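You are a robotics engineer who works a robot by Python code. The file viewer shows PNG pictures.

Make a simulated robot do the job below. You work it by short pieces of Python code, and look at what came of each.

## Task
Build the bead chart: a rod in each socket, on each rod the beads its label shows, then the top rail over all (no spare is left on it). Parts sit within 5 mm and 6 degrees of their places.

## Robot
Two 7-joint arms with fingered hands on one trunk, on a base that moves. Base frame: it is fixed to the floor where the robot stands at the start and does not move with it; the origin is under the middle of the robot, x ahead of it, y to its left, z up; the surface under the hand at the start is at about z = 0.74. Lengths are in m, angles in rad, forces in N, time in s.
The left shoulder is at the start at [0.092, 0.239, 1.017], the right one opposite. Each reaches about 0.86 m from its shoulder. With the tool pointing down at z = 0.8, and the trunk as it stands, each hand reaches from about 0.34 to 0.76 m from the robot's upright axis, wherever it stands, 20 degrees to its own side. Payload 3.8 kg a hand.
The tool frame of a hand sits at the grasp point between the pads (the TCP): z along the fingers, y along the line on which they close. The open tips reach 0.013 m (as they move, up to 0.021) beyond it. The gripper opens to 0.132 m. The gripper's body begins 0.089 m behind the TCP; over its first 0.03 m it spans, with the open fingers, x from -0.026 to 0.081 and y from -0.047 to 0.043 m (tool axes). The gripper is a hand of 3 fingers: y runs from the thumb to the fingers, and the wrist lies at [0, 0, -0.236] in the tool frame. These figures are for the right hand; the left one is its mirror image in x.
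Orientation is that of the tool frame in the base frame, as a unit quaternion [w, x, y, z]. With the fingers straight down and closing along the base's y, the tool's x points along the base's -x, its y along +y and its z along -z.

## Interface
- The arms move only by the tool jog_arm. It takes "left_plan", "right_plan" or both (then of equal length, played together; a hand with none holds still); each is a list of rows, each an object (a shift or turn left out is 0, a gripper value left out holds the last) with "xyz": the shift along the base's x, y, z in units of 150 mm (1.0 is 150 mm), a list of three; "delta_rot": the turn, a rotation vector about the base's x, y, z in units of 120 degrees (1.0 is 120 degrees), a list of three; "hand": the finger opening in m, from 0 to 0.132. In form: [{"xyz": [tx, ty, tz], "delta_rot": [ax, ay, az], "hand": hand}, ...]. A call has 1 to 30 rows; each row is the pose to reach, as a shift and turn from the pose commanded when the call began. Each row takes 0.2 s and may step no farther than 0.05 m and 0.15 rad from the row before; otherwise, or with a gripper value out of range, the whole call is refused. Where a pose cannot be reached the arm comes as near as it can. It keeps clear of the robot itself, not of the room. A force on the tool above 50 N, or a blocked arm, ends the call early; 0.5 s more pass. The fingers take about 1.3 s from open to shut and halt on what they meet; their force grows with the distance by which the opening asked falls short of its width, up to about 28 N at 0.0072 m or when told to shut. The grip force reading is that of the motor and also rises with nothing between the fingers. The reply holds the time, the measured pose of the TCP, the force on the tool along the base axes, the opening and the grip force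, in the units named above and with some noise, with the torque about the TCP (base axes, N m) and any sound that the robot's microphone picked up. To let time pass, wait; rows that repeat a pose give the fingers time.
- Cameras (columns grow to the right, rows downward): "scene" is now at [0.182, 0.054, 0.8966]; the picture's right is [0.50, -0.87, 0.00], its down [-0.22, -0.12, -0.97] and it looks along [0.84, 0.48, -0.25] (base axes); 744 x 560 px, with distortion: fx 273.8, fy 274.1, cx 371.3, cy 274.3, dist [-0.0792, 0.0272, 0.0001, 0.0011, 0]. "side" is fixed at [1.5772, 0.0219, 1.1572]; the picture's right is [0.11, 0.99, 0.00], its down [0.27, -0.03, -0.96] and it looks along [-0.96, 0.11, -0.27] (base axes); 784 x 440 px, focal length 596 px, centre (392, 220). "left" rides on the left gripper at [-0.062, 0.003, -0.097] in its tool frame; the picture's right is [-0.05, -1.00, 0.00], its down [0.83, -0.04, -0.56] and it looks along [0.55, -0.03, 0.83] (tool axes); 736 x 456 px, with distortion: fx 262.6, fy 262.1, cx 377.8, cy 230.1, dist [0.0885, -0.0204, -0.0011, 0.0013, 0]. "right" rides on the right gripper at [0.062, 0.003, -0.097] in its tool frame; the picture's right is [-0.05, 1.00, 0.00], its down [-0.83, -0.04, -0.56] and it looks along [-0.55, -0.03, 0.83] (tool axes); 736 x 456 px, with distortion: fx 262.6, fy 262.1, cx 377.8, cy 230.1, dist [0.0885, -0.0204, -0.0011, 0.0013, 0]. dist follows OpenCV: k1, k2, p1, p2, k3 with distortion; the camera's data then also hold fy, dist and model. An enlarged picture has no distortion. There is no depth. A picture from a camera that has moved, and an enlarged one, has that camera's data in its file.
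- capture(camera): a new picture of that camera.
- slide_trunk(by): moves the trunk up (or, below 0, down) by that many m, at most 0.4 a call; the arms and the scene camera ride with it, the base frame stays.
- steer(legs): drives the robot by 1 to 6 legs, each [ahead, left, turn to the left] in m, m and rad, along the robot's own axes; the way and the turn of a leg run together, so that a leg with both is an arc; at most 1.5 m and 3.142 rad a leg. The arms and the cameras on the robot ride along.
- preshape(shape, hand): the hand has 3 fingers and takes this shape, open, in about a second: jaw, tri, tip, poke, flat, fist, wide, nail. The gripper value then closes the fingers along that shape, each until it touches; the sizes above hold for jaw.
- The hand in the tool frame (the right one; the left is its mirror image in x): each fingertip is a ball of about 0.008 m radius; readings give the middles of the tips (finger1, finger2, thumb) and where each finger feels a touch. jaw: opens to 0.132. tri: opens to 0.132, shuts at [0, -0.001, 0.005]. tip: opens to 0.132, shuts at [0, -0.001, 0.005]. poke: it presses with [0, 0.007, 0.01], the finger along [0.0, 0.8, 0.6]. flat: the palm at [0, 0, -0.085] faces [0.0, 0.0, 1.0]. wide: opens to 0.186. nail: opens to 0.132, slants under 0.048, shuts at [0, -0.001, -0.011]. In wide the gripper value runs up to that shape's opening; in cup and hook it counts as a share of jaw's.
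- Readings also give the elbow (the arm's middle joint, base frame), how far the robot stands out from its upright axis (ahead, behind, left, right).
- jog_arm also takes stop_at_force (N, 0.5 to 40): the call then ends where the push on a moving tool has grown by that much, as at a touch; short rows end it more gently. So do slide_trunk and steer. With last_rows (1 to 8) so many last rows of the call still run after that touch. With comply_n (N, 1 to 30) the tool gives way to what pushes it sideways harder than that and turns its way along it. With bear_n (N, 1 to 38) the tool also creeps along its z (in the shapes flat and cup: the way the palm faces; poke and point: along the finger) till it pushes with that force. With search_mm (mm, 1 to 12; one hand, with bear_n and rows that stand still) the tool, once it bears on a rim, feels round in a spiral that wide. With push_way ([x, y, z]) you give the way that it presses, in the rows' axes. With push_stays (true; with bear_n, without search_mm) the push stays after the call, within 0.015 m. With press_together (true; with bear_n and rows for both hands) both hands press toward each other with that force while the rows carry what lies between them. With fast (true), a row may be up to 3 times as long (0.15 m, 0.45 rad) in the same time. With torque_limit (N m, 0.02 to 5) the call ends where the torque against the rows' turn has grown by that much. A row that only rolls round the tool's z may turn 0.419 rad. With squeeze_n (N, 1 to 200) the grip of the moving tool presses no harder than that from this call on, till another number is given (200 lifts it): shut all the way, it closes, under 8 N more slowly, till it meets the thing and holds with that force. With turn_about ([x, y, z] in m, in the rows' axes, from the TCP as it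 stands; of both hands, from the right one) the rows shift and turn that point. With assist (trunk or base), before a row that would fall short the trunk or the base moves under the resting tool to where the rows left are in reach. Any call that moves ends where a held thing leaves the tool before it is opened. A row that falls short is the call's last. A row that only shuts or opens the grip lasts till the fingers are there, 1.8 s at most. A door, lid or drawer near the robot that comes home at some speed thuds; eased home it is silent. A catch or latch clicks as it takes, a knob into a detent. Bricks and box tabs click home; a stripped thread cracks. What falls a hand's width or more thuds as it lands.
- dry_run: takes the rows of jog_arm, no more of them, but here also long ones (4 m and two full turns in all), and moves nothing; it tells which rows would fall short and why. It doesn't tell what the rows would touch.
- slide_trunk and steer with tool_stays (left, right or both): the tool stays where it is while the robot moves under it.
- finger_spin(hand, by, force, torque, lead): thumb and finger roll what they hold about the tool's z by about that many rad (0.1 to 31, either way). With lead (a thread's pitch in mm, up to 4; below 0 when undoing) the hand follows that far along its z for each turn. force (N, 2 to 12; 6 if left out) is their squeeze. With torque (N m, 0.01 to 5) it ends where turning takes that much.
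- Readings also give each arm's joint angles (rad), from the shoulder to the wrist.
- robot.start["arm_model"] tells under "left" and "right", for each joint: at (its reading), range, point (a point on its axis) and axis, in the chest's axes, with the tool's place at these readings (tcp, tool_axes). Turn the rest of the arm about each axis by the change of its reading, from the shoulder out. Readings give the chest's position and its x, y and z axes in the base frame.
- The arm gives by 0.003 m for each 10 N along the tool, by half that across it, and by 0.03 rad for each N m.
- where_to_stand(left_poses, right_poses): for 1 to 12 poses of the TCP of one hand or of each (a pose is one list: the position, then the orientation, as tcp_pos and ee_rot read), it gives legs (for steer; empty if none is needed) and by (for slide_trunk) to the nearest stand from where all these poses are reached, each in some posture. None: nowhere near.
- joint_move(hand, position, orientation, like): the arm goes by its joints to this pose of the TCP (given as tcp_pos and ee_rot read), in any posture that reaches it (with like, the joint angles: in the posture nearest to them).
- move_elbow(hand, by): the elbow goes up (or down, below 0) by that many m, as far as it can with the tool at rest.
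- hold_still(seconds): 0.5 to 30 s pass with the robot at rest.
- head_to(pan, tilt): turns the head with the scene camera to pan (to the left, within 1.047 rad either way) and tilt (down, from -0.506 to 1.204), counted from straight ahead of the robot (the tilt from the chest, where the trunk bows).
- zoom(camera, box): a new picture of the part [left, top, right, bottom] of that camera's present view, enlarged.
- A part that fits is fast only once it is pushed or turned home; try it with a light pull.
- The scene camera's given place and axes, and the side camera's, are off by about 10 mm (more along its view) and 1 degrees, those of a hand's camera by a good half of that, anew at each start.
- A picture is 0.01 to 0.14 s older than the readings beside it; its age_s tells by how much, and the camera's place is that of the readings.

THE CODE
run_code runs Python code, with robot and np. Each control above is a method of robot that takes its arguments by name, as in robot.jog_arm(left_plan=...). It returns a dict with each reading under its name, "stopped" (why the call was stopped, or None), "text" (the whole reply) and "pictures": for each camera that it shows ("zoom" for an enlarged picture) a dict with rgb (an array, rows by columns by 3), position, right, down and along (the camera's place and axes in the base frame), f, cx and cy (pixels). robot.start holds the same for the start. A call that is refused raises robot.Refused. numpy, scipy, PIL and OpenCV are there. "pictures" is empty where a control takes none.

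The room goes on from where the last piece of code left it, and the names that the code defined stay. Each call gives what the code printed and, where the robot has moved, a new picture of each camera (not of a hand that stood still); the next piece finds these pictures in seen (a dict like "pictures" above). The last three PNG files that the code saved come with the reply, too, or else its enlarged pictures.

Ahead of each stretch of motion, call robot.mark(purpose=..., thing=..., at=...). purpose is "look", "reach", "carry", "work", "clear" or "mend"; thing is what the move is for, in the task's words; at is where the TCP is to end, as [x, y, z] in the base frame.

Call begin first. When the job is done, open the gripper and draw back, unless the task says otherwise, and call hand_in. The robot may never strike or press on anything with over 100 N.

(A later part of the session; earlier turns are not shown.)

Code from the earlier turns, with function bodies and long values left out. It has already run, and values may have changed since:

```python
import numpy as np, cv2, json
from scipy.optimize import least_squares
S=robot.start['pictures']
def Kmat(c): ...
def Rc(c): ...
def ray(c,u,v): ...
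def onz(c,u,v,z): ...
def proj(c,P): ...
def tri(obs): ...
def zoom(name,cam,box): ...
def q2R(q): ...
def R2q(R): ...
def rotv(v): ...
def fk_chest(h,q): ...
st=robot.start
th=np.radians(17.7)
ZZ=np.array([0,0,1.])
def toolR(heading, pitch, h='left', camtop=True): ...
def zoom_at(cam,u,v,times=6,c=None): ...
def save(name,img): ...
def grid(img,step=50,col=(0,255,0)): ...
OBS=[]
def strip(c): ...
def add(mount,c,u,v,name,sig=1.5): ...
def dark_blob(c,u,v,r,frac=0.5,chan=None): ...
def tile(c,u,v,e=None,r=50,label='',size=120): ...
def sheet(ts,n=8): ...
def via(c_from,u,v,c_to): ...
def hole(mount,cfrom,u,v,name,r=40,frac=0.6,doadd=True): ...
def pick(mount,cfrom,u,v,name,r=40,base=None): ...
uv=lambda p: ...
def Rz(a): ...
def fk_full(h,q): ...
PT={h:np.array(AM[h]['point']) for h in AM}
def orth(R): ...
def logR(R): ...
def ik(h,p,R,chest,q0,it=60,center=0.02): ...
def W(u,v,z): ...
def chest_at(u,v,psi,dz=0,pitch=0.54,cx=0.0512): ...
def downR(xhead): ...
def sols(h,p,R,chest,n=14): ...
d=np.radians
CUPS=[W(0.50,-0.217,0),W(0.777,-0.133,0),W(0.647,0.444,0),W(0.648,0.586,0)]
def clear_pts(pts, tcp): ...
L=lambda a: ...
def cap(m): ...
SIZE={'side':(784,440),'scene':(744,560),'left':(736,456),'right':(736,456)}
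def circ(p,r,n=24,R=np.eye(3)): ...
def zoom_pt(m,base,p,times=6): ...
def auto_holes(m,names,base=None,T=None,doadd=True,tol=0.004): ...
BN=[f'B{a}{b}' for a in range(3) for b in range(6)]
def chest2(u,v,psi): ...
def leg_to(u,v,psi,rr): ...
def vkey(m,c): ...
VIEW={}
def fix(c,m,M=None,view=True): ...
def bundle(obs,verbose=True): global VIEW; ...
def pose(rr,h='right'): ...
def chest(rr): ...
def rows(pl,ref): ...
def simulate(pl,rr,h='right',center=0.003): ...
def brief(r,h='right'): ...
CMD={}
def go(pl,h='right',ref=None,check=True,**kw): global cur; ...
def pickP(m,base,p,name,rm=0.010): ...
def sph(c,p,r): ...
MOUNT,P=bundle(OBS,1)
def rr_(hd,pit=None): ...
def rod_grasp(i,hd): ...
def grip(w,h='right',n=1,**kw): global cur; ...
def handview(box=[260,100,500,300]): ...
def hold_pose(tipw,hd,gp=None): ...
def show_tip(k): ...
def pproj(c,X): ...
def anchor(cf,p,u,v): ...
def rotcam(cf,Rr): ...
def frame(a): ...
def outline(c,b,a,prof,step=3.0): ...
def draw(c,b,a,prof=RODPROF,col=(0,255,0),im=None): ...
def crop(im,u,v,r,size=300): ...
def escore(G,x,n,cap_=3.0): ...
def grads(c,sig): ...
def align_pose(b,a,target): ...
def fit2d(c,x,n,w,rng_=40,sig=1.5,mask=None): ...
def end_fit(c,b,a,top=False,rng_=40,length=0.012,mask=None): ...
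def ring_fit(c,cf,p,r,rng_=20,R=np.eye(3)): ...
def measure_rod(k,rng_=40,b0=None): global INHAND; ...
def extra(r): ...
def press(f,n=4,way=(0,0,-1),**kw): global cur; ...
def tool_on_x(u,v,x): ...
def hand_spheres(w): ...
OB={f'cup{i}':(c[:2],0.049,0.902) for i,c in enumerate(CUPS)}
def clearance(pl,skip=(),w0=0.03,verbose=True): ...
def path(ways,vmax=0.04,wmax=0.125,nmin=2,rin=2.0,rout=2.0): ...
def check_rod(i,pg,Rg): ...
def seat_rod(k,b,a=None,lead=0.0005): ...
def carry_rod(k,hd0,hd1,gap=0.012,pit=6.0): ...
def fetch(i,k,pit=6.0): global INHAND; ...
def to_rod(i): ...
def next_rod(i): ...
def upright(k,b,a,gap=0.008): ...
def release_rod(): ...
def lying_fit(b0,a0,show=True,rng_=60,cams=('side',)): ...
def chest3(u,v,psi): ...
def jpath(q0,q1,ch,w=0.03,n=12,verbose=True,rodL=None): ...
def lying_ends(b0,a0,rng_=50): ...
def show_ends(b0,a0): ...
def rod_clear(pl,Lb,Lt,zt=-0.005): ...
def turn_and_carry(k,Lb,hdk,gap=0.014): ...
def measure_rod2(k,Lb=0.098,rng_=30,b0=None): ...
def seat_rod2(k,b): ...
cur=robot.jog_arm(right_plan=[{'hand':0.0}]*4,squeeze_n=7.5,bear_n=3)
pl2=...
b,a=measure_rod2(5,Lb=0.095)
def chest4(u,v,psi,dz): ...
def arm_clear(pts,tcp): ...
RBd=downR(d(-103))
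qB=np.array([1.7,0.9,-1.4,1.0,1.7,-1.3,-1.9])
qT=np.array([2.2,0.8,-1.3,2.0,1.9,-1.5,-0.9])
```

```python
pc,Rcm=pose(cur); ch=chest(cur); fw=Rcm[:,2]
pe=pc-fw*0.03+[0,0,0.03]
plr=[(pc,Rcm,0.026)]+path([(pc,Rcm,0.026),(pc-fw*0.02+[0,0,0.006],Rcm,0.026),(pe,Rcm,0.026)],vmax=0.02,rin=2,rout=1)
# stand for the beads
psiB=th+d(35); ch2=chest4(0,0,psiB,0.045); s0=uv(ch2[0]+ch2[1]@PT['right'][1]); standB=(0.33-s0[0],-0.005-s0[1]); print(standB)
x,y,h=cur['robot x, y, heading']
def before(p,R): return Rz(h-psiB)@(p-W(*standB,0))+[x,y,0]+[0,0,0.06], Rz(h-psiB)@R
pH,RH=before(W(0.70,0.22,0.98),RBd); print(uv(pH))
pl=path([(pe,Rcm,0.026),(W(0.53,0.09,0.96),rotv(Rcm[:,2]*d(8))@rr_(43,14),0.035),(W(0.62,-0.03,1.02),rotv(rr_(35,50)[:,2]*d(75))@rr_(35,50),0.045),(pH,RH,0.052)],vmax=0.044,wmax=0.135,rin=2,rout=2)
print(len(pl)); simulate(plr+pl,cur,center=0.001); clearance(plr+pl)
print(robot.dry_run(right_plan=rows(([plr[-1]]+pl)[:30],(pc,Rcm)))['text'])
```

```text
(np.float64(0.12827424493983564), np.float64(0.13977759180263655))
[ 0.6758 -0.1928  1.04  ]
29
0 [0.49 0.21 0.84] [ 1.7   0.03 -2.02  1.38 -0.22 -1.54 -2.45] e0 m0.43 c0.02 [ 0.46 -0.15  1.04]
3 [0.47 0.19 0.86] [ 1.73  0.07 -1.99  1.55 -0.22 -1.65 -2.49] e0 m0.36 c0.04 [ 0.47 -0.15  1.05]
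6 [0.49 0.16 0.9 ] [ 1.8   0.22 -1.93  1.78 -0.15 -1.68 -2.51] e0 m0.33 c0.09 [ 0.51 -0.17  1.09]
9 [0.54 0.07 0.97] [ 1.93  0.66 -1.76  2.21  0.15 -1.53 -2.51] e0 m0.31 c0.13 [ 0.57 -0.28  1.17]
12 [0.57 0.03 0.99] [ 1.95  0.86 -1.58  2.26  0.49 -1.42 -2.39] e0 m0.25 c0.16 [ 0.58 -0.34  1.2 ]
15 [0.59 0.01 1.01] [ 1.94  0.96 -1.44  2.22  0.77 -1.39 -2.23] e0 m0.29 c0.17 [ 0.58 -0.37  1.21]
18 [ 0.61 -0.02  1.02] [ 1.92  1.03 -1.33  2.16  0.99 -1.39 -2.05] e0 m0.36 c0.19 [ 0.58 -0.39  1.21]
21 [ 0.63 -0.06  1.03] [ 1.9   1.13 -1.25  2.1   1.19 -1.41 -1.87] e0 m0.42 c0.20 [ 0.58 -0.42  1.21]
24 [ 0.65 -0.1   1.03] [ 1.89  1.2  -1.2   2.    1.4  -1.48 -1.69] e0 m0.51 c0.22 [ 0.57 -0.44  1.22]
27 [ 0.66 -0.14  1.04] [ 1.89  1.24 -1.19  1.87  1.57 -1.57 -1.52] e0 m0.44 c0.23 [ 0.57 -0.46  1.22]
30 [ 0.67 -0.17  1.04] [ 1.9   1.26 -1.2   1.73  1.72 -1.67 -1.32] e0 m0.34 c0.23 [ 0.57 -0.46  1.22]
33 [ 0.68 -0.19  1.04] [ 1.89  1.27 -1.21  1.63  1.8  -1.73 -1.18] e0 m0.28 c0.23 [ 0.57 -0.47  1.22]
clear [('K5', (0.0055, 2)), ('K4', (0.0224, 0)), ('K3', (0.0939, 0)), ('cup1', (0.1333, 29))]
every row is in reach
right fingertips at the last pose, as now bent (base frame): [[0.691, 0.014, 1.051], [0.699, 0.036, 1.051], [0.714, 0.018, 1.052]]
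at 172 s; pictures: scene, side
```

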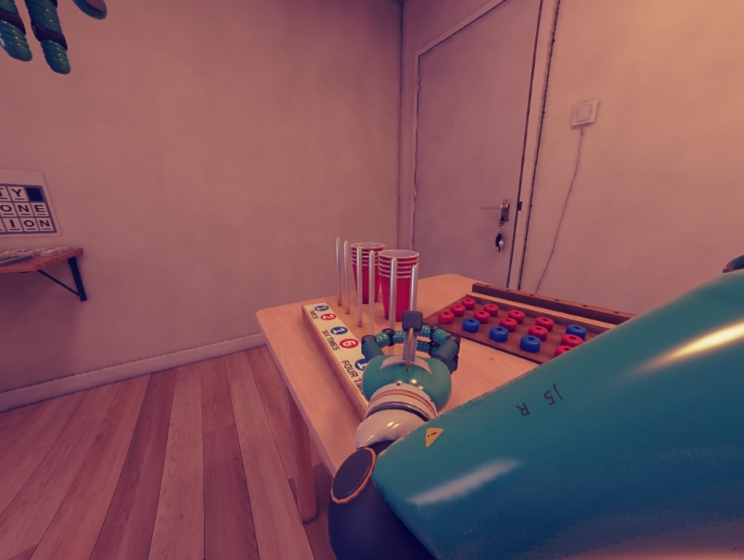

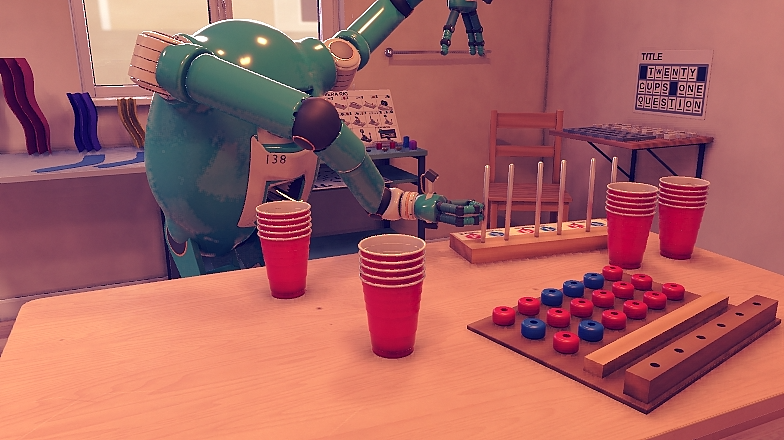

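```python
robot.mark(purpose='clear',thing='rod',at=L(pe)); CMD['right']=None
go(plr,ref=(pc,Rcm))
robot.mark(purpose='reach',thing='bead',at=L(P['B04']-[0,0,0.0065]))
go(pl)
cur=robot.preshape(shape='jaw',hand='right'); brief(cur)
cur=robot.slide_trunk(by=-0.06); CMD['right']=None; brief(cur); print(cur['chest position'],cur['chest axes'],cur['stands out'],cur['left_tcp_pos'])
```

```text
t 174.1 stop None | p [0.395  0.3183 0.8715] uv [0.473 0.183 0.872] F [0.0, 0.0, 0.5] T [0.0, -0.03, 0.02] w 0.0247 gf 0.1 | q [ 1.76  0.08 -1.99  1.59 -0.2  -1.67 -2.49] el [ 0.48 -0.15  1.06]
t 180.4 stop None | p [0.7032 0.0215 1.0401] uv [ 0.676 -0.193  1.04 ] F [-0.1, 0.4, 0.4] T [0.01, 0.0, -0.02] w 0.0516 gf 0.0 | q [ 1.85  1.26 -1.16  1.63  1.78 -1.76 -1.18] el [ 0.57 -0.47  1.22]
t 181.3 stop None | p [0.7032 0.0215 1.0401] uv [ 0.676 -0.193  1.04 ] F [-0.2, -0.2, 0.0] T [0.01, 0.0, -0.01] w 0.1256 gf 0.0 | q [ 1.85  1.26 -1.16  1.63  1.78 -1.75 -1.18] el [ 0.57 -0.47  1.22]
t 182.7 stop None | p [0.7034 0.0218 0.9804] uv [ 0.677 -0.193  0.98 ] F [-0.4, -1.3, 0.8] T [0.02, -0.02, -0.03] w 0.1318 gf 0.0 | q [ 1.71  1.22 -0.69  1.71  1.64 -2.01 -1.09] el [ 0.6  -0.45  1.09]
[0.1839, -0.1293, 1.0724] [[0.6301, 0.6307, -0.453], [-0.7074, 0.7068, 0.0001], [0.3202, 0.3204, 0.8915]] [0.566, 0.28, 0.583, 0.531] [0.0694, 0.3619, 1.1084]
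at 183 s; pictures: scene, right, left, side
```

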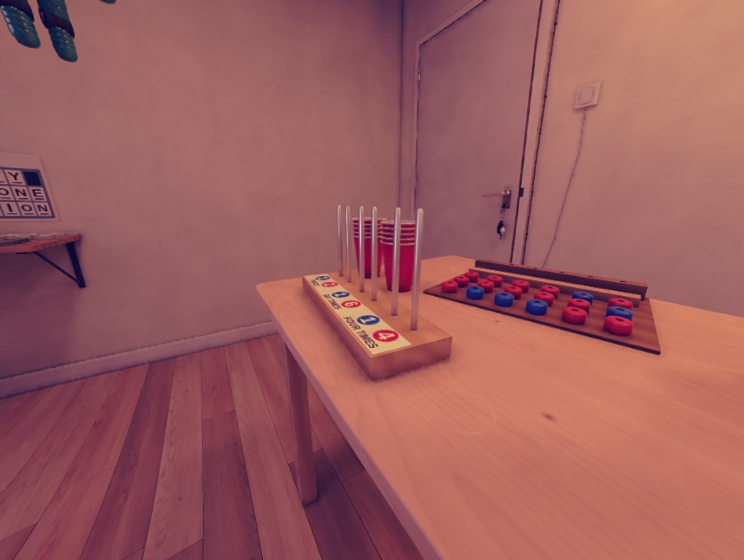

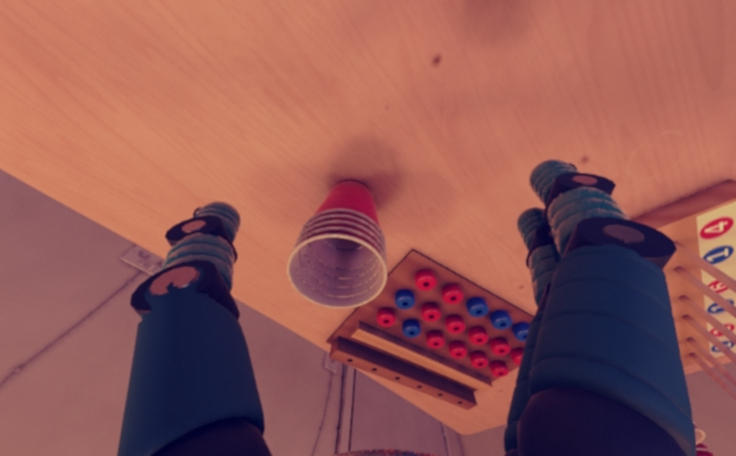

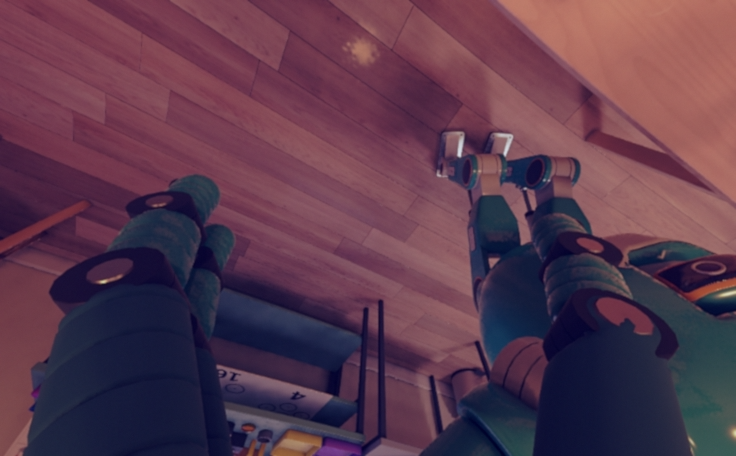

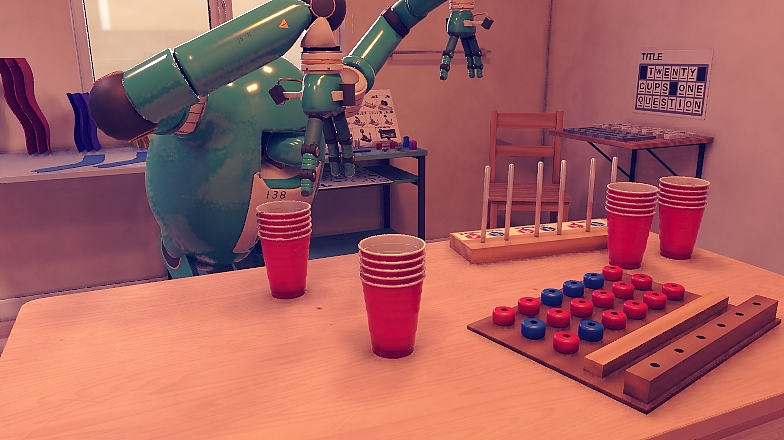

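```python
def anchor_view(m,names,base=None,verbose=True):
    """fit this view's small pose error from known holes"""
    base=cap(m) if base is None else base; VIEW.pop(vkey(m,base),None)
    o=auto_holes(m,names,base=base,doadd=False,tol=0.005)
    if len(o)<2: print('few holes',list(o)); return base
    def res(x):
        r=[]
        for n,(c,e) in o.items():
            cf=fix(c,m,M={m:MOUNT[m]+x},view=False); r+=list((pproj(cf,P[n])[0]-[e['u'],e['v']])/1.5)
        return np.r_[r,x[:3]/0.0007,x[3:]/0.002]
    s=least_squares(res,np.zeros(6),x_scale=0.001,loss='soft_l1'); VIEW[vkey(m,base)]=s.x
    if verbose: print(m,len(o),'view',(s.x*1000).round(1),'rms',np.sqrt((s.fun[:-6]**2).mean()).round(2))
    return base
TOP={k:P[f'K{k}']+[0,0,0.164] for k in range(6)}
def measure_tops(ks,cams=('scene','side'),rng_=0.006,upd=True):
    bs={m:cap(m) for m in cams}; T=[]; out={}
    for k in ks:
        t0=TOP[k]; foot=P[f'K{k}']; ob=[]; a=(t0-foot)/np.linalg.norm(t0-foot)
        for m in cams:
            z=zoom_pt(m,bs[m],t0-[0,0,0.004])
            if z is None: continue
            cf=fix(z[0],m); sc_=cf['f']/((t0-cf['position'])@cf['along'])
            p_,sc=end_fit(cf,t0-a*0.19,a,top=True,rng_=int(rng_*sc_/2)*2+2,length=0.014); ob.append((cf,p_,sc,sc_))
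        def res(x): return np.r_[np.concatenate([(pproj(cf,x)[0]-p_)/s_/0.0004 for cf,p_,sc,s_ in ob]),(x[2]-0.939)/0.001,(x[:2]-t0[:2])/0.004]
        s=least_squares(res,t0,x_scale=0.001,loss='soft_l1'); t=s.x; out[k]=t
        print(k,'top-socket mm',((t-foot)*1000).round(1),'res',s.fun[:-3].round(1),'sc',[round(float(o[2]),2) for o in ob])
        for cf,p_,sc,s_ in ob:
            u,v=pproj(cf,t)[0]; T.append(crop(draw(cf,t-a*0.19,a),u,v+0.004*s_,0.012*s_,170))
        if upd: TOP[k]=t
    save('tops',sheet(T,6)); return out
anchor_view('scene',BN); o=measure_tops(range(6))
```

```text
scene 18 view [ 0.3  0.   0.4 -0.3  0.4 -0.1] rms 0.19
0 top-socket mm [ -1.2   0.4 163.9] res [ 0.1  0.2 -0.  -0.3] sc [0.46, 0.74]
1 top-socket mm [ -1.    0.4 163.9] res [ 0.1  0.3  0.  -0.4] sc [0.47, 0.68]
2 top-socket mm [ -1.3   0.2 163.9] res [ 0.1  0.3  0.  -0.4] sc [0.5, 0.7]
3 top-socket mm [ -0.9  -0.  163.9] res [ 0.1  0.3  0.  -0.4] sc [0.53, 0.76]
4 top-socket mm [  2.3   3.2 163.9] res [ 0.   0.3 -0.1 -0.5] sc [0.6, 0.69]
5 top-socket mm [  2.9   4.6 163.9] res [ 0.1  0.6 -0.1 -0.7] sc [0.63, 0.65]
at 183 s; pictures: tops.png
```

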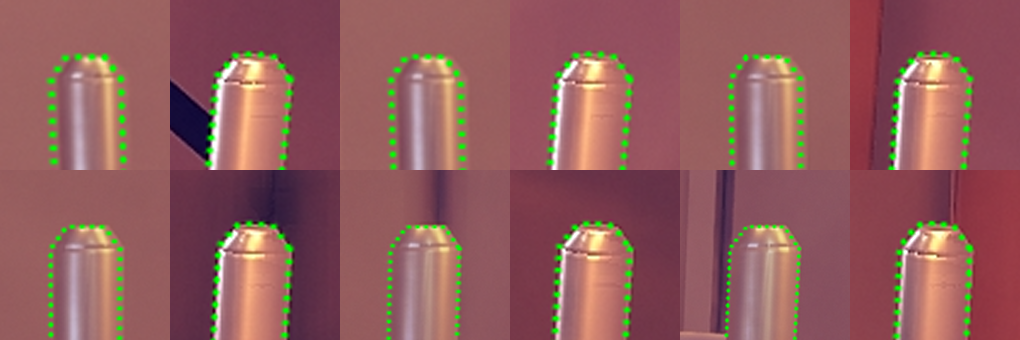

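```python
leg=leg_to(standB[0],standB[1],psiB,cur); print(leg)
x,y,h=cur['robot x, y, heading']; pt,Rt=pose(cur); rel=Rz(-h)@(pt-[x,y,0]); Rrel=Rz(-h)@Rt; ride=[]; pos=np.array([x,y,0.]); hh=h
for i in range(20):
    pos=pos+Rz(hh+leg[2]/40)@np.array([leg[0],leg[1],0])/20; hh+=leg[2]/20; ride.append((pos+Rz(hh)@rel,Rz(hh)@Rrel,0.132))
print(uv(ride[-1][0])); assert clearance(ride)>0.03
robot.mark(purpose='reach',thing='bead',at=L(P['B04']-[0,0,0.0065]))
cur=robot.steer(legs=[leg]); CMD['right']=None; brief(cur); print(cur['robot x, y, heading'],uv(np.r_[cur['robot x, y, heading'][:2],0]))
robot.mark(purpose='look',thing='rods',at=L(pose(cur)[0]))
cur=robot.head_to(pan=-0.2,tilt=0.28); brief(cur); print(cur['head pan, tilt'])
```

```text
[0.19997051101800034, 0.2726097506243521, 0.1327885158010116]
[0.701  0.22   0.9804]
clear [('cup1', (0.0659, 3)), ('cup0', (0.1084, 0)), ('K4', (0.1279, 19)), ('K5', (0.1345, 17))]
t 185.8 stop None | p [0.6023 0.4265 0.9783] uv [0.703 0.223 0.978] F [0.1, -0.6, 0.7] T [0.01, -0.02, 0.0] w 0.1318 gf 0.0 | q [ 1.71  1.22 -0.69  1.71  1.64 -2.01 -1.09] el [ 0.66 -0.04  1.09]
[0.079, 0.1772, 0.914] [0.1291 0.1448 0.    ]
t 187.3 stop None | p [0.5996 0.4274 0.9792] uv [0.701 0.225 0.979] F [-0.3, 0.0, -1.0] T [0.02, -0.02, -0.01] w 0.1318 gf 0.0 | q [ 1.71  1.22 -0.69  1.71  1.65 -2.01 -1.09] el [ 0.66 -0.04  1.09]
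[-0.201, 0.281]
at 187 s; pictures: scene, right, left, side
```

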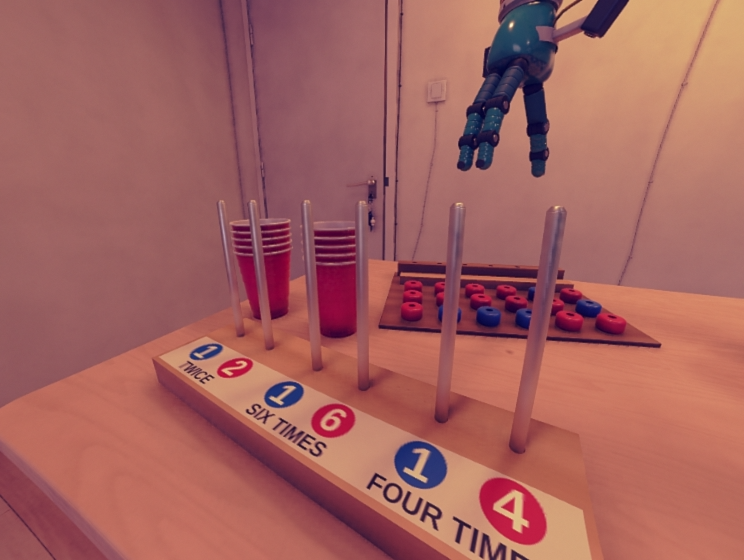

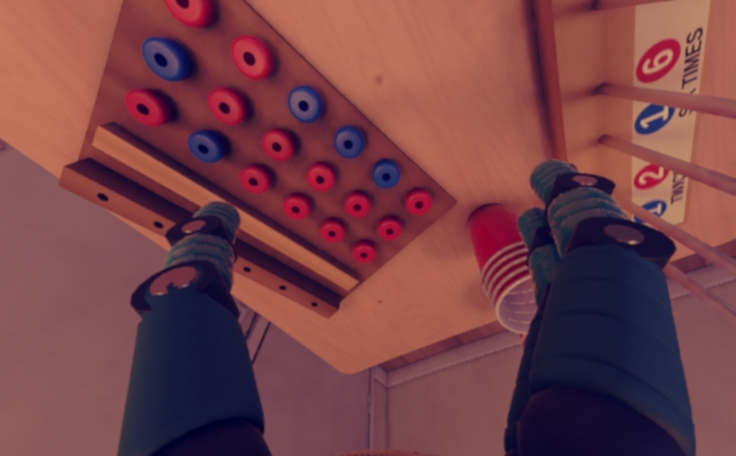

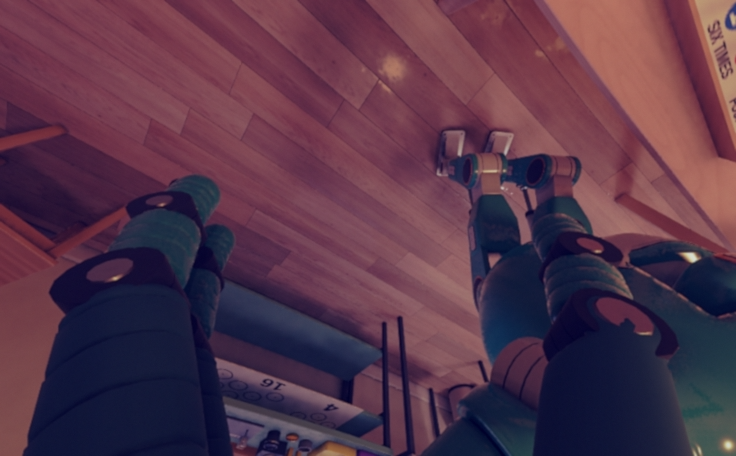

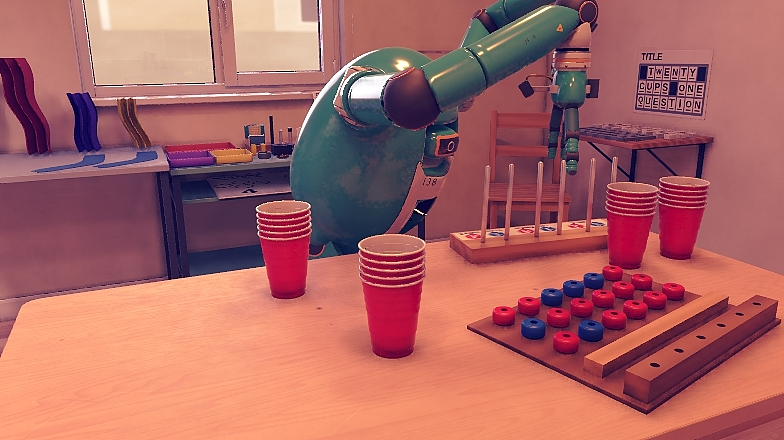

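```python
for m in ('right','scene'):
    o=auto_holes(m,BN,tol=0.005); print(m,list(o))
MOUNT,P=bundle(OBS,1)
for n in ('K0','K5','B00','B04','B24'): print(n,P[n])
print([ (v[:2],(VIEW[v]*1000).round(1)) for v in VIEW if v[0] in('right','scene')][-9:])
def beadprof(R=0.018,H=0.022,e=0.005):
    pr=[]
    for t in np.linspace(0,np.pi/2,5): pr+= [(e-e*np.cos(t),R-e+e*np.sin(t)),(H-e+e*np.cos(t),R-e+e*np.sin(t))]
    return pr
BP=beadprof(); ims=[]
for m,n in (('side','B20'),('scene','B00'),('right','B11')):
    c,u,v=zoom_pt(m,cap(m),P[n]-[0,0,0.011]); cf=fix(c,m); im=draw(cf,P[n]-[0,0,0.022],ZZ,BP)
    ims.append(crop(im,u,v,0.026*cf['f']/((P[n]-cf['position'])@cf['along']),400))
save('m',np.hstack(ims))
o=measure_tops(range(6),upd=False)
```

```text
right ['B01', 'B02', 'B03', 'B04', 'B05', 'B10', 'B11', 'B12', 'B13', 'B14', 'B15', 'B20', 'B21', 'B22', 'B23', 'B24', 'B25']
scene ['B00', 'B01', 'B03', 'B05', 'B10', 'B12', 'B13', 'B15', 'B20', 'B22', 'B23', 'B25']
rms 0.25 worst [('right', 'B03', array([0.3, 1.4])), ('side', 'RB5', array([ 1.2, -0.3])), ('right', 'B04', array([0.5, 1.1]))]
scene [  5.5  -3.3   8.1 -10.   -6.8  -1.3] +- [0.8 1.  0.7 1.7 1.6 1.2]
side [ 1.4  1.6  7.2  5.8 -3.8  6.5] +- [2.  1.9 1.9 1.4 1.8 0.9]
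left [-1.1 -2.2  4.  -0.1 -1.6  2.2] +- [1.9 1.9 1.7 4.9 3.7 3. ]
right [-0.5  4.4 -4.2  1.9 -2.8  5.7] +- [0.5 0.6 0.8 1.5 1.2 1.5]
K0 [0.3462 0.6464 0.7751]
K5 [0.403  0.3417 0.7751]
B00 [0.7351 0.2895 0.7712]
B04 [0.6083 0.4927 0.7712]
B24 [0.7069 0.5542 0.7712]
[(('right', np.float64(0.2374)), array([ 0.2,  0.1,  0. , -0.7,  1.7,  0.7])), (('right', np.float64(0.3098)), array([-0.2,  0. , -0.2, -0.6,  1.3, -0.2])), (('right', np.float64(0.31)), array([-0.3, -0.3,  0.2,  1. , -3.4, -2.4])), (('right', np.float64(0.5788)), array([ 0.5,  0.1, -0.4,  0.5, -0.1,  1.1])), (('right', np.float64(0.5813)), array([-0.1,  0.1,  0.4, -0. , -0.5,  1.2])), (('scene', np.float64(0.113)), array([ 0.1, -0. , -0. , -0.3,  0. ,  0.1])), (('scene', np.float64(0.182)), array([ 0. ,  0.1,  0.2, -0.1, -0.2,  0.1])), (('scene', np.float64(0.1967)), array([-0.1, -0.1, -0. ,  0.2, -0.3, -0.1])), (('scene', np.float64(0.219)), array([ 0. ,  0. , -0.1, -0.1,  0.2, -0.2]))]
0 top-socket mm [ -0.1  -0.2 163.8] res [-0.1 -0.3 -0.   0.3] sc [0.64, 0.73]
1 top-socket mm [  1.8  -1.  163.9] res [-0.1 -0.4 -0.   0.5] sc [0.54, 0.67]
2 top-socket mm [ -0.2  -0.4 163.7] res [ 0.   0.2  0.  -0.3] sc [0.49, 0.64]
3 top-socket mm [ -0.   -0.3 163.8] res [-0.1 -0.1 -0.   0.1] sc [0.49, 0.75]
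4 top-socket mm [  2.3   3.6 163.8] res [ 0.1  0.2  0.1 -0.2] sc [0.67, 0.64]
5 top-socket mm [  3.1   5.2 163.8] res [ 0.1  0.3  0.1 -0.3] sc [0.65, 0.63]
at 187 s; pictures: m.png, tops.png
```

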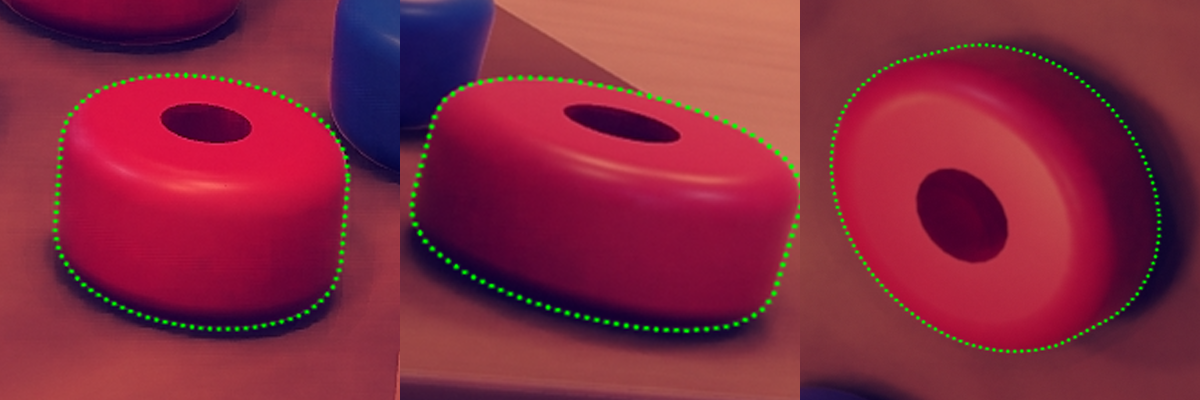

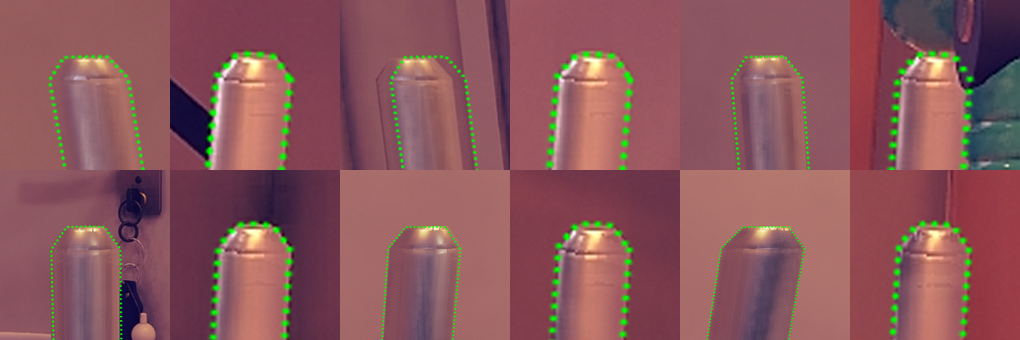

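```python
for k in range(4): TOP[k]=P[f'K{k}']+[-0.0003,-0.0002,0.1638]
TOP[4]=P['K4']+[0.0023,0.0035,0.1638]; TOP[5]=P['K5']+[0.003,0.005,0.1638]
for k in range(6): OB[f'K{k}']=(TOP[k][:2],0.006,0.94)
for n in BN: OB[n]=(P[n][:2],0.018,0.7712)
GB=np.array([0,0.001,0.0045]); WB=0.052
def bead_grasp(n): return P[n]-[0,0,0.011]-RBd@GB
def to_bead(n,w0=WB):
    pc,Rcm=CMD['right']; pg=bead_grasp(n); dv=(pg-pc)*[1,1,0]
    ways=[(pc,Rcm,w0)]
    if uv(pc)[0]<0.6:
        cup=min(np.linalg.norm(np.cross(dv/np.linalg.norm(dv),c-pc*[1,1,0])) for c in CUPS[2:])
        ways.append((np.r_[(pc+dv*0.45)[:2],0.975 if cup<0.11 else 0.965],RBd,WB)); ways.append((np.r_[(pc+dv*0.9)[:2],0.915 if cup<0.11 else 0.88],RBd,WB))
    else: ways.append((np.r_[(pc+dv*0.85)[:2],0.87],RBd,0.07))
    ways+=[(pg+[0,0,0.038],RBd,WB),(pg,RBd,WB)]
    return path(ways,vmax=0.044,rin=2,rout=4),pg
def check_bead(n):
    """bead's top middle in the tool frame, from the hand camera"""
    pt,Rt=pose(cur); base=cap('right'); top=pt+Rt@(GB-[0,0,0.011])
    c,u,v=zoom_pt('right',base,top,3.5); cf=fix(c,'right',view=False)
    # camera pose rebuilt from the TCP reading, so that reading noise cancels
    cf=dict(cf); cf['position']=pt+Rt@CAMP; cf['right'],cf['down'],cf['along']=(Rt@CAMR).T
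    u,v=pproj(cf,top)[0]; sh,sc=ring_fit(c,cf,top,0.0057,36,R=Rt)
    o,dv=ray(cf,u+sh[0],v+sh[1]); ot,dt=Rt.T@(o-pt),Rt.T@dv; zt_=GB[2]-0.011 if n is None else (Rt.T@(P[n]-pt))[2]
    bt=ot+dt*(zt_-ot[2])/dt[2]; im=draw(cf,pt+Rt@(bt+[0,0,0.022]),-Rt[:,2],BP)
    for p_ in pproj(cf,circ(pt+Rt@bt,0.0057,30,Rt)): cv2.circle(im,(int(p_[0]*16),int(p_[1]*16)),12,(0,255,255),-1,cv2.LINE_AA,4)
    print('bead top in tool mm',(bt*1000).round(1),'score',round(sc,2)); return bt,im
CAMS=[]
def note_cam():
    pt,Rt=pose(cur); c=cap('right'); CAMS.append((Rt.T@(c['position']-pt),Rt.T@orth(Rc(c))))
note_cam(); Rt0=q2R(st['right_ee_rot']); CAMS.append((Rt0.T@(S['right']['position']-st['right_tcp_pos']),Rt0.T@orth(Rc(S['right']))))
CMD['right']=pose(cur)
pl,pg=to_bead('B04',0.132); print(len(pl)); simulate(pl,cur); assert clearance(pl)>0.002
robot.mark(purpose='reach',thing='blue bead',at=L(pg)); go(pl); print('err',((pose(cur)[0]-pg)*1000).round(1),logR(pose(cur)[1]@RBd.T))
note_cam(); print([c[0] for c in CAMS],[logR(c[1]@CAMS[0][1].T) for c in CAMS])
def set_cam():
    global CAMP,CAMR
    p=np.mean([c[0] for c in CAMS],0); R=orth(np.mean([c[1] for c in CAMS],0)); CAMP=p+R@MOUNT['right'][:3]; CAMR=R@rotv(MOUNT['right'][3:])
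set_cam(); bt,im=check_bead('B04'); save('a',im)
```

```text
9
0 [0.7  0.23 0.97] [ 1.72  1.22 -0.74  1.7   1.64 -1.97 -1.09] e0 m0.03 c0.15 [ 0.66 -0.04  1.09]
3 [0.72 0.27 0.88] [ 1.68  1.11 -0.92  1.59  1.52 -1.76 -1.16] e0 m0.25 c0.13 [ 0.66 -0.01  1.06]
6 [0.73 0.28 0.78] [ 1.58  1.05 -1.03  1.53  1.42 -1.57 -1.19] e0 m0.43 c0.09 [ 0.66 -0.01  1.02]
8 [0.73 0.28 0.76] [ 1.56  1.04 -1.07  1.52  1.41 -1.53 -1.19] e0 m0.48 c0.07 [ 0.66 -0.01  1.02]
clear [('B05', (0.0051, 8)), ('B04', (0.0091, 7)), ('B14', (0.0145, 8)), ('B03', (0.0156, 8))]
t 189.5 stop None | p [0.6113 0.4922 0.7645] uv [0.732 0.283 0.764] F [-0.6, 0.8, 0.1] T [-0.02, -0.01, -0.02] w 0.0493 gf 0.0 | q [ 1.58  1.05 -1.08  1.51  1.42 -1.52 -1.2 ] el [ 0.66 -0.01  1.02]
err [ 2.  -0.2 -0.2] [0.0047 0.0037 0.0043]
[array([ 0.0633,  0.0037, -0.0999]), array([ 0.0618,  0.0032, -0.0983]), array([ 0.0621,  0.0046, -0.0978])] [array([0., 0., 0.]), array([0.001 , 0.0014, 0.0029]), array([0.0025, 0.0008, 0.0043])]
bead top in tool mm [-0.4  2.1 -6.7] score 0.89
at 189 s; pictures: scene, right, side, a.png
```

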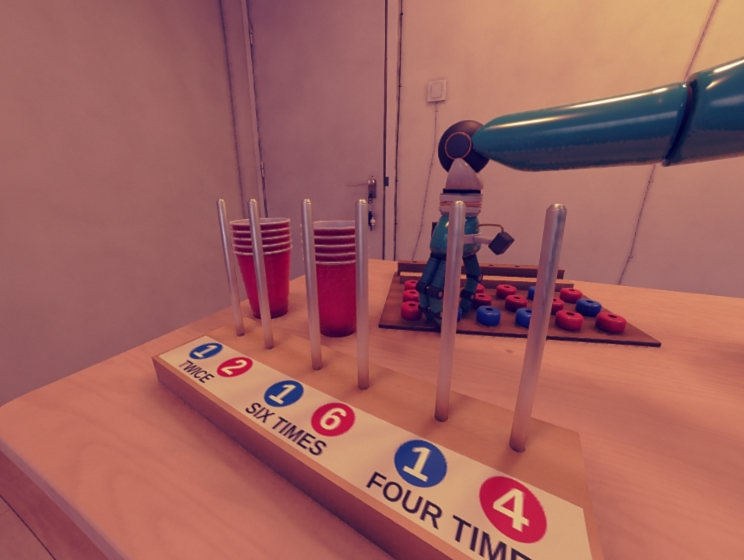

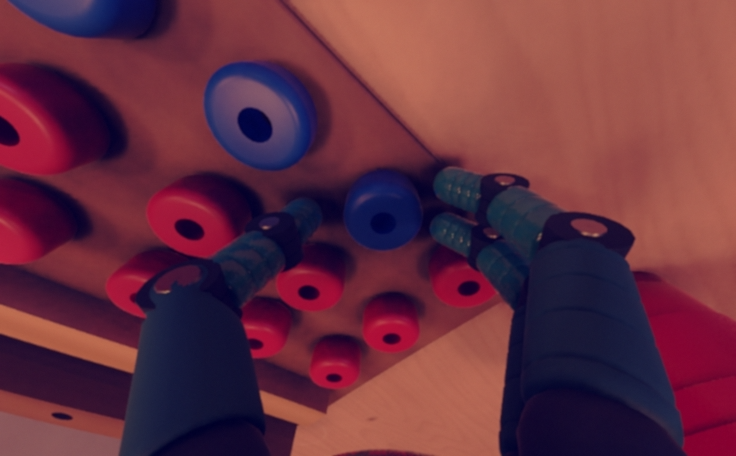

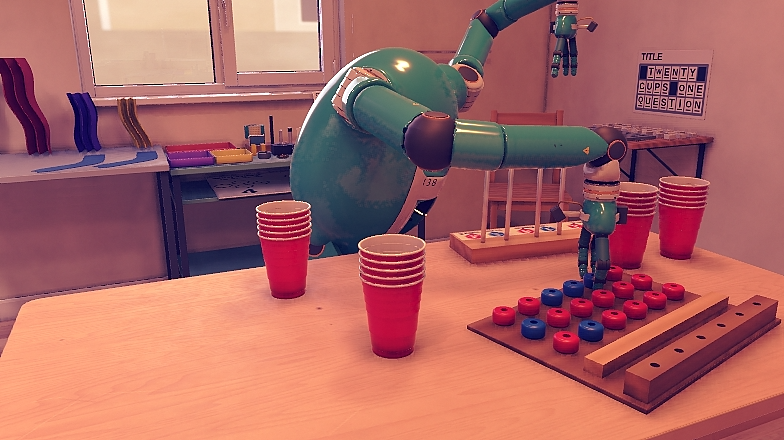

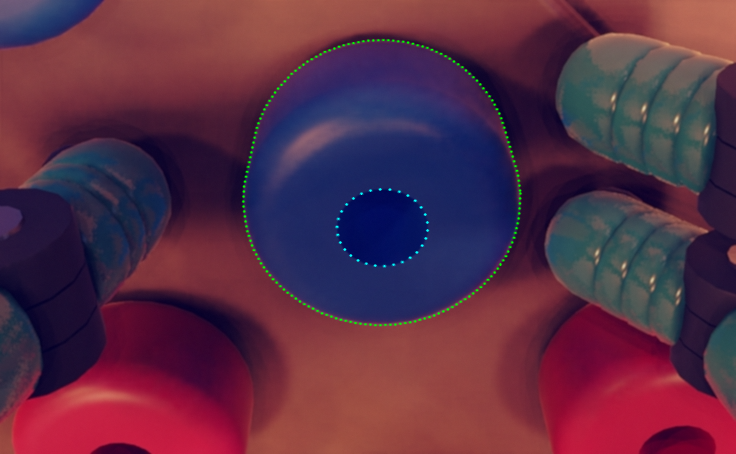

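```python
grip(0.0,squeeze_n=12); bt,im=check_bead('B04'); save('a',im)
```

```text
t 191.1 stop None | p [0.6111 0.4922 0.7646] uv [0.732 0.283 0.765] F [-0.5, 0.1, 1.0] T [-0.04, -0.01, 0.0] w 0.0286 gf 12.1 | q [ 1.58  1.05 -1.08  1.51  1.42 -1.52 -1.2 ] el [ 0.66 -0.01  1.02]
   tips [[0.0125, 0.0214, 0.005], [-0.0119, 0.0219, 0.0054], [-0.0002, -0.022, 0.0042]] ['right_touch: [[0.0088, 0.0164, 0.0046], [-0.0085, 0.0168, 0.0056], [0.0004, -0.0163, 0.0036]]']
bead top in tool mm [-0.6  3.  -6.6] score 0.87
at 191 s; pictures: scene, right, side, a.png
```

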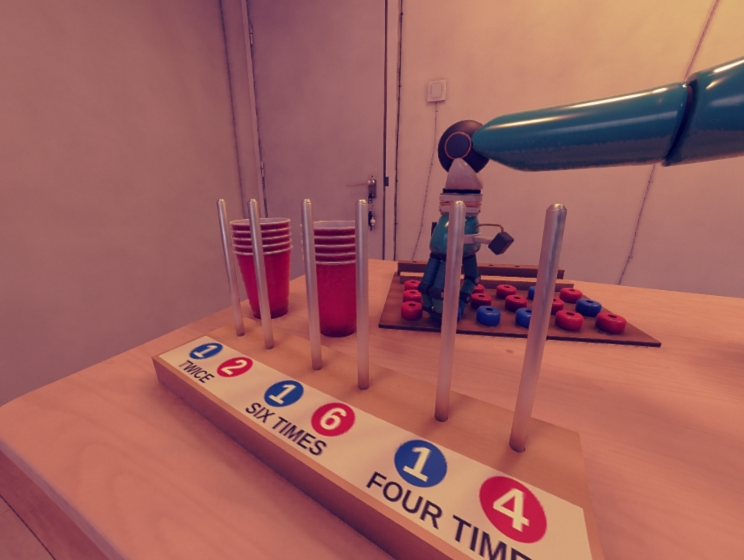

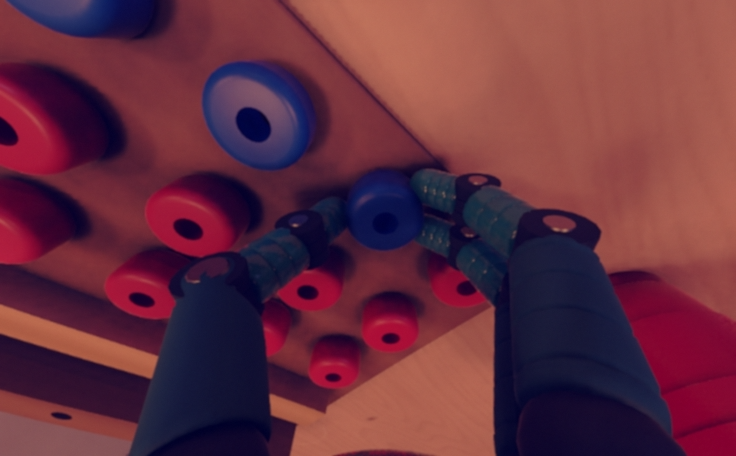

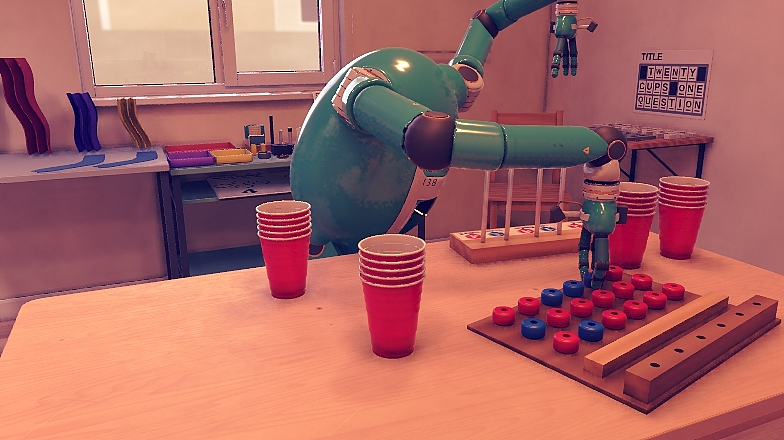

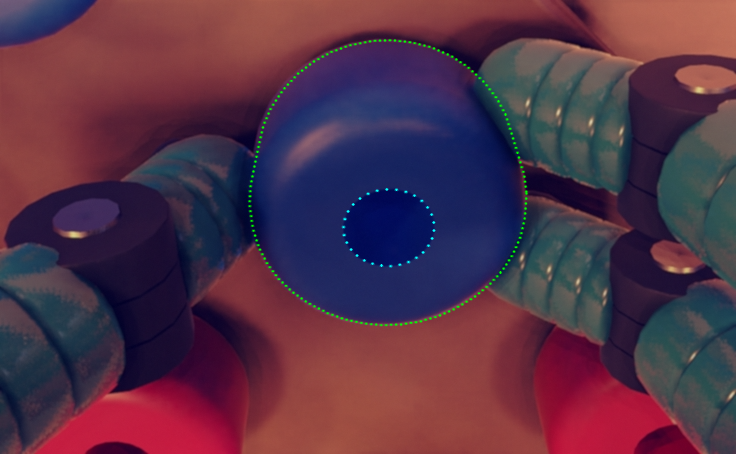

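```python
BB=np.array([-0.0003,0.002,0.0155])
def carry_bead(k,gap=0.009,off=np.zeros(3)):
    pc,Rcm=CMD['right']; pe=TOP[k]+[0,0,gap]-RBd@BB+off; dv=(pe-pc)*[1,1,0]
    cup=min(np.linalg.norm(np.cross(dv/np.linalg.norm(dv),c-pc*[1,1,0])) for c in CUPS[2:])
    ways=[(pc,Rcm,None),(pc+[0,0,0.04],Rcm,None),(np.r_[(pc+dv*0.12)[:2],0.92 if cup<0.11 else 0.89],RBd,None),(np.r_[(pc+dv*(0.45 if cup<0.11 else 0.6))[:2],0.982],RBd,None),(np.r_[(pc+dv*0.97)[:2],0.984],RBd,None),(pe,RBd,None)]
    return path(ways,vmax=0.044,rin=2.5,rout=4),pe
def bead_clear(pl,skip):
    best=(9,None)
    for j in range(1,len(pl)):
        for f in (0.25,0.5,0.75,1):
            p=pl[j-1][0]+(pl[j][0]-pl[j-1][0])*f+RBd@BB
            for n,(xy,r,zt_) in OB.items():
                if n in skip: continue
                dd=np.hypot(max(np.linalg.norm(p[:2]-xy)-r-0.018,0),max(p[2]-zt_,0))
                if dd<best[0]: best=(round(float(dd),4),n,j)
    print('bead clear',best); return best[0]
def measure_thread(k):
    pt,Rt=pose(cur); b0=pt+Rt@BB; t0=TOP[k]; a=(t0-P[f'K{k}']); a/=np.linalg.norm(a); ob=[]
    for m in ('scene','side'):
        base=cap(m); cf0=fix(base,m); dep=(t0-cf0['position'])@cf0['along']; times=min(6,0.6*SIZE[m][1]*dep/base['f']/0.05)
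        c,u,v=zoom_pt(m,base,t0+[0,0,0.01],times); cf=fix(c,m); s_=cf['f']/dep; R_=int(0.005*s_/2)*2+2
        pr,scr=end_fit(cf,t0-a*0.19,a,top=True,rng_=R_,length=0.02)
        x,n=outline(cf,b0,ZZ,BP,2.0); pb=pproj(cf,b0)[0]; keep=x[:,1]>pproj(cf,b0+[0,0,0.014])[0][1]
        sh,scb=fit2d(cf,x[keep],n[keep],np.where(np.abs(n[keep][:,0])>0.5,2.0,1.0),R_); ob.append((cf,pr,pb+sh,s_,scr,scb))
    def res(x):
        t,b=x[:3],x[3:]; r=[]
        for cf,pr,pb,s_,_,_ in ob:
            et=(pproj(cf,t)[0]-pr)/s_; eb=(pproj(cf,b)[0]-pb)/s_; r+=list(et/0.0008)+list((eb-et)/0.0004)
        return np.r_[r,(t-t0)/[0.0015,0.0015,0.0005],(b-b0)/0.002]
    s=least_squares(res,np.r_[t0,b0],x_scale=0.001,loss='soft_l1'); t,b=s.x[:3],s.x[3:]; ims=[]
    for cf,pr,pb,s_,_,_ in ob:
        cf2,_=anchor(cf,t,*pr); im=draw(cf2,b,ZZ,BP,im=draw(cf2,t-a*0.19,a),col=(0,255,255)); ims.append(crop(im,pr[0],pr[1]-0.008*s_,0.032*s_,400))
    bt,im=check_bead(None); ims.append(crop(im,368,227,227,400)); save('m',np.hstack(ims))
    print('bead-rod mm',((b-t)*1000).round(1),'| top-TOP',((t-t0)*1000).round(1),'bead-pred',((b-b0)*1000).round(1),'res',s.fun[:8].round(1),'sc',[(round(float(o[4]),2),round(float(o[5]),2)) for o in ob])
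    return t,b
OB.pop('B04'); pl,pe=carry_bead(0); print(len(pl)); simulate(pl,cur,center=0.001); assert clearance(pl,w0=0.029)>0.002 and bead_clear(pl,())>0.006
robot.mark(purpose='carry',thing='blue bead',at=L(pe-[0,0,0.09])); go(pl); print('err',((pose(cur)[0]-pe)*1000).round(1),logR(pose(cur)[1]@RBd.T)); extra(cur)
t,b=measure_thread(0)
```

```text
14
0 [0.73 0.28 0.77] [ 1.59  1.05 -1.08  1.53  1.43 -1.54 -1.18] e0 m0.47 c0.08 [ 0.66 -0.01  1.02]
3 [0.72 0.3  0.88] [ 1.77  1.08 -1.03  1.55  1.56 -1.72 -1.13] e0 m0.29 c0.11 [0.66 0.01 1.07]
6 [0.66 0.36 0.97] [ 2.    0.91 -1.03  1.47  1.65 -1.87 -0.97] e0 m0.14 c0.16 [0.65 0.08 1.12]
9 [0.58 0.46 0.98] [ 2.13  0.61 -1.08  1.29  1.65 -1.85 -0.82] e0 m0.15 c0.17 [0.61 0.17 1.13]
12 [0.53 0.51 0.97] [ 2.18  0.42 -1.13  1.14  1.63 -1.81 -0.79] e0 m0.20 c0.17 [0.57 0.22 1.13]
13 [0.53 0.51 0.96] [ 2.18  0.42 -1.13  1.14  1.62 -1.8  -0.79] e0 m0.21 c0.16 [0.57 0.22 1.13]
clear [('B05', (0.0096, 0)), ('K0', (0.0175, 13)), ('B14', (0.018, 0)), ('B03', (0.0195, 0))]
bead clear (0.0079, 'K0', 13)
t 194.4 stop None | p [0.3493 0.6451 0.9645] uv [0.529 0.508 0.964] F [-0.9, 0.1, -0.1] T [0.01, -0.02, -0.01] w 0.0287 gf 12.2 | q [ 2.22  0.45 -1.24  1.15  1.71 -1.73 -0.8 ] el [0.57 0.22 1.15]
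err [ 1.5 -0.4  1.1] [0.0047 0.0037 0.0043]
    ['right_touch: [[0.0087, 0.0158, 0.0059], [-0.0086, 0.0167, 0.0057], [0.0002, -0.0162, 0.0038]]']
bead top in tool mm [-1.   2.9 -6.5] score 0.77
bead-rod mm [-0.2 -1.   9.8] | top-TOP [0.3 0.1 0. ] bead-pred [-1.3 -0.5 -0.2] res [ 0.1  0.2  0.  -0.5  0.1 -0.1  0.1  0.5] sc [(0.64, 0.6), (0.64, 0.76)]
at 194 s; pictures: scene, right, side, m.png
```

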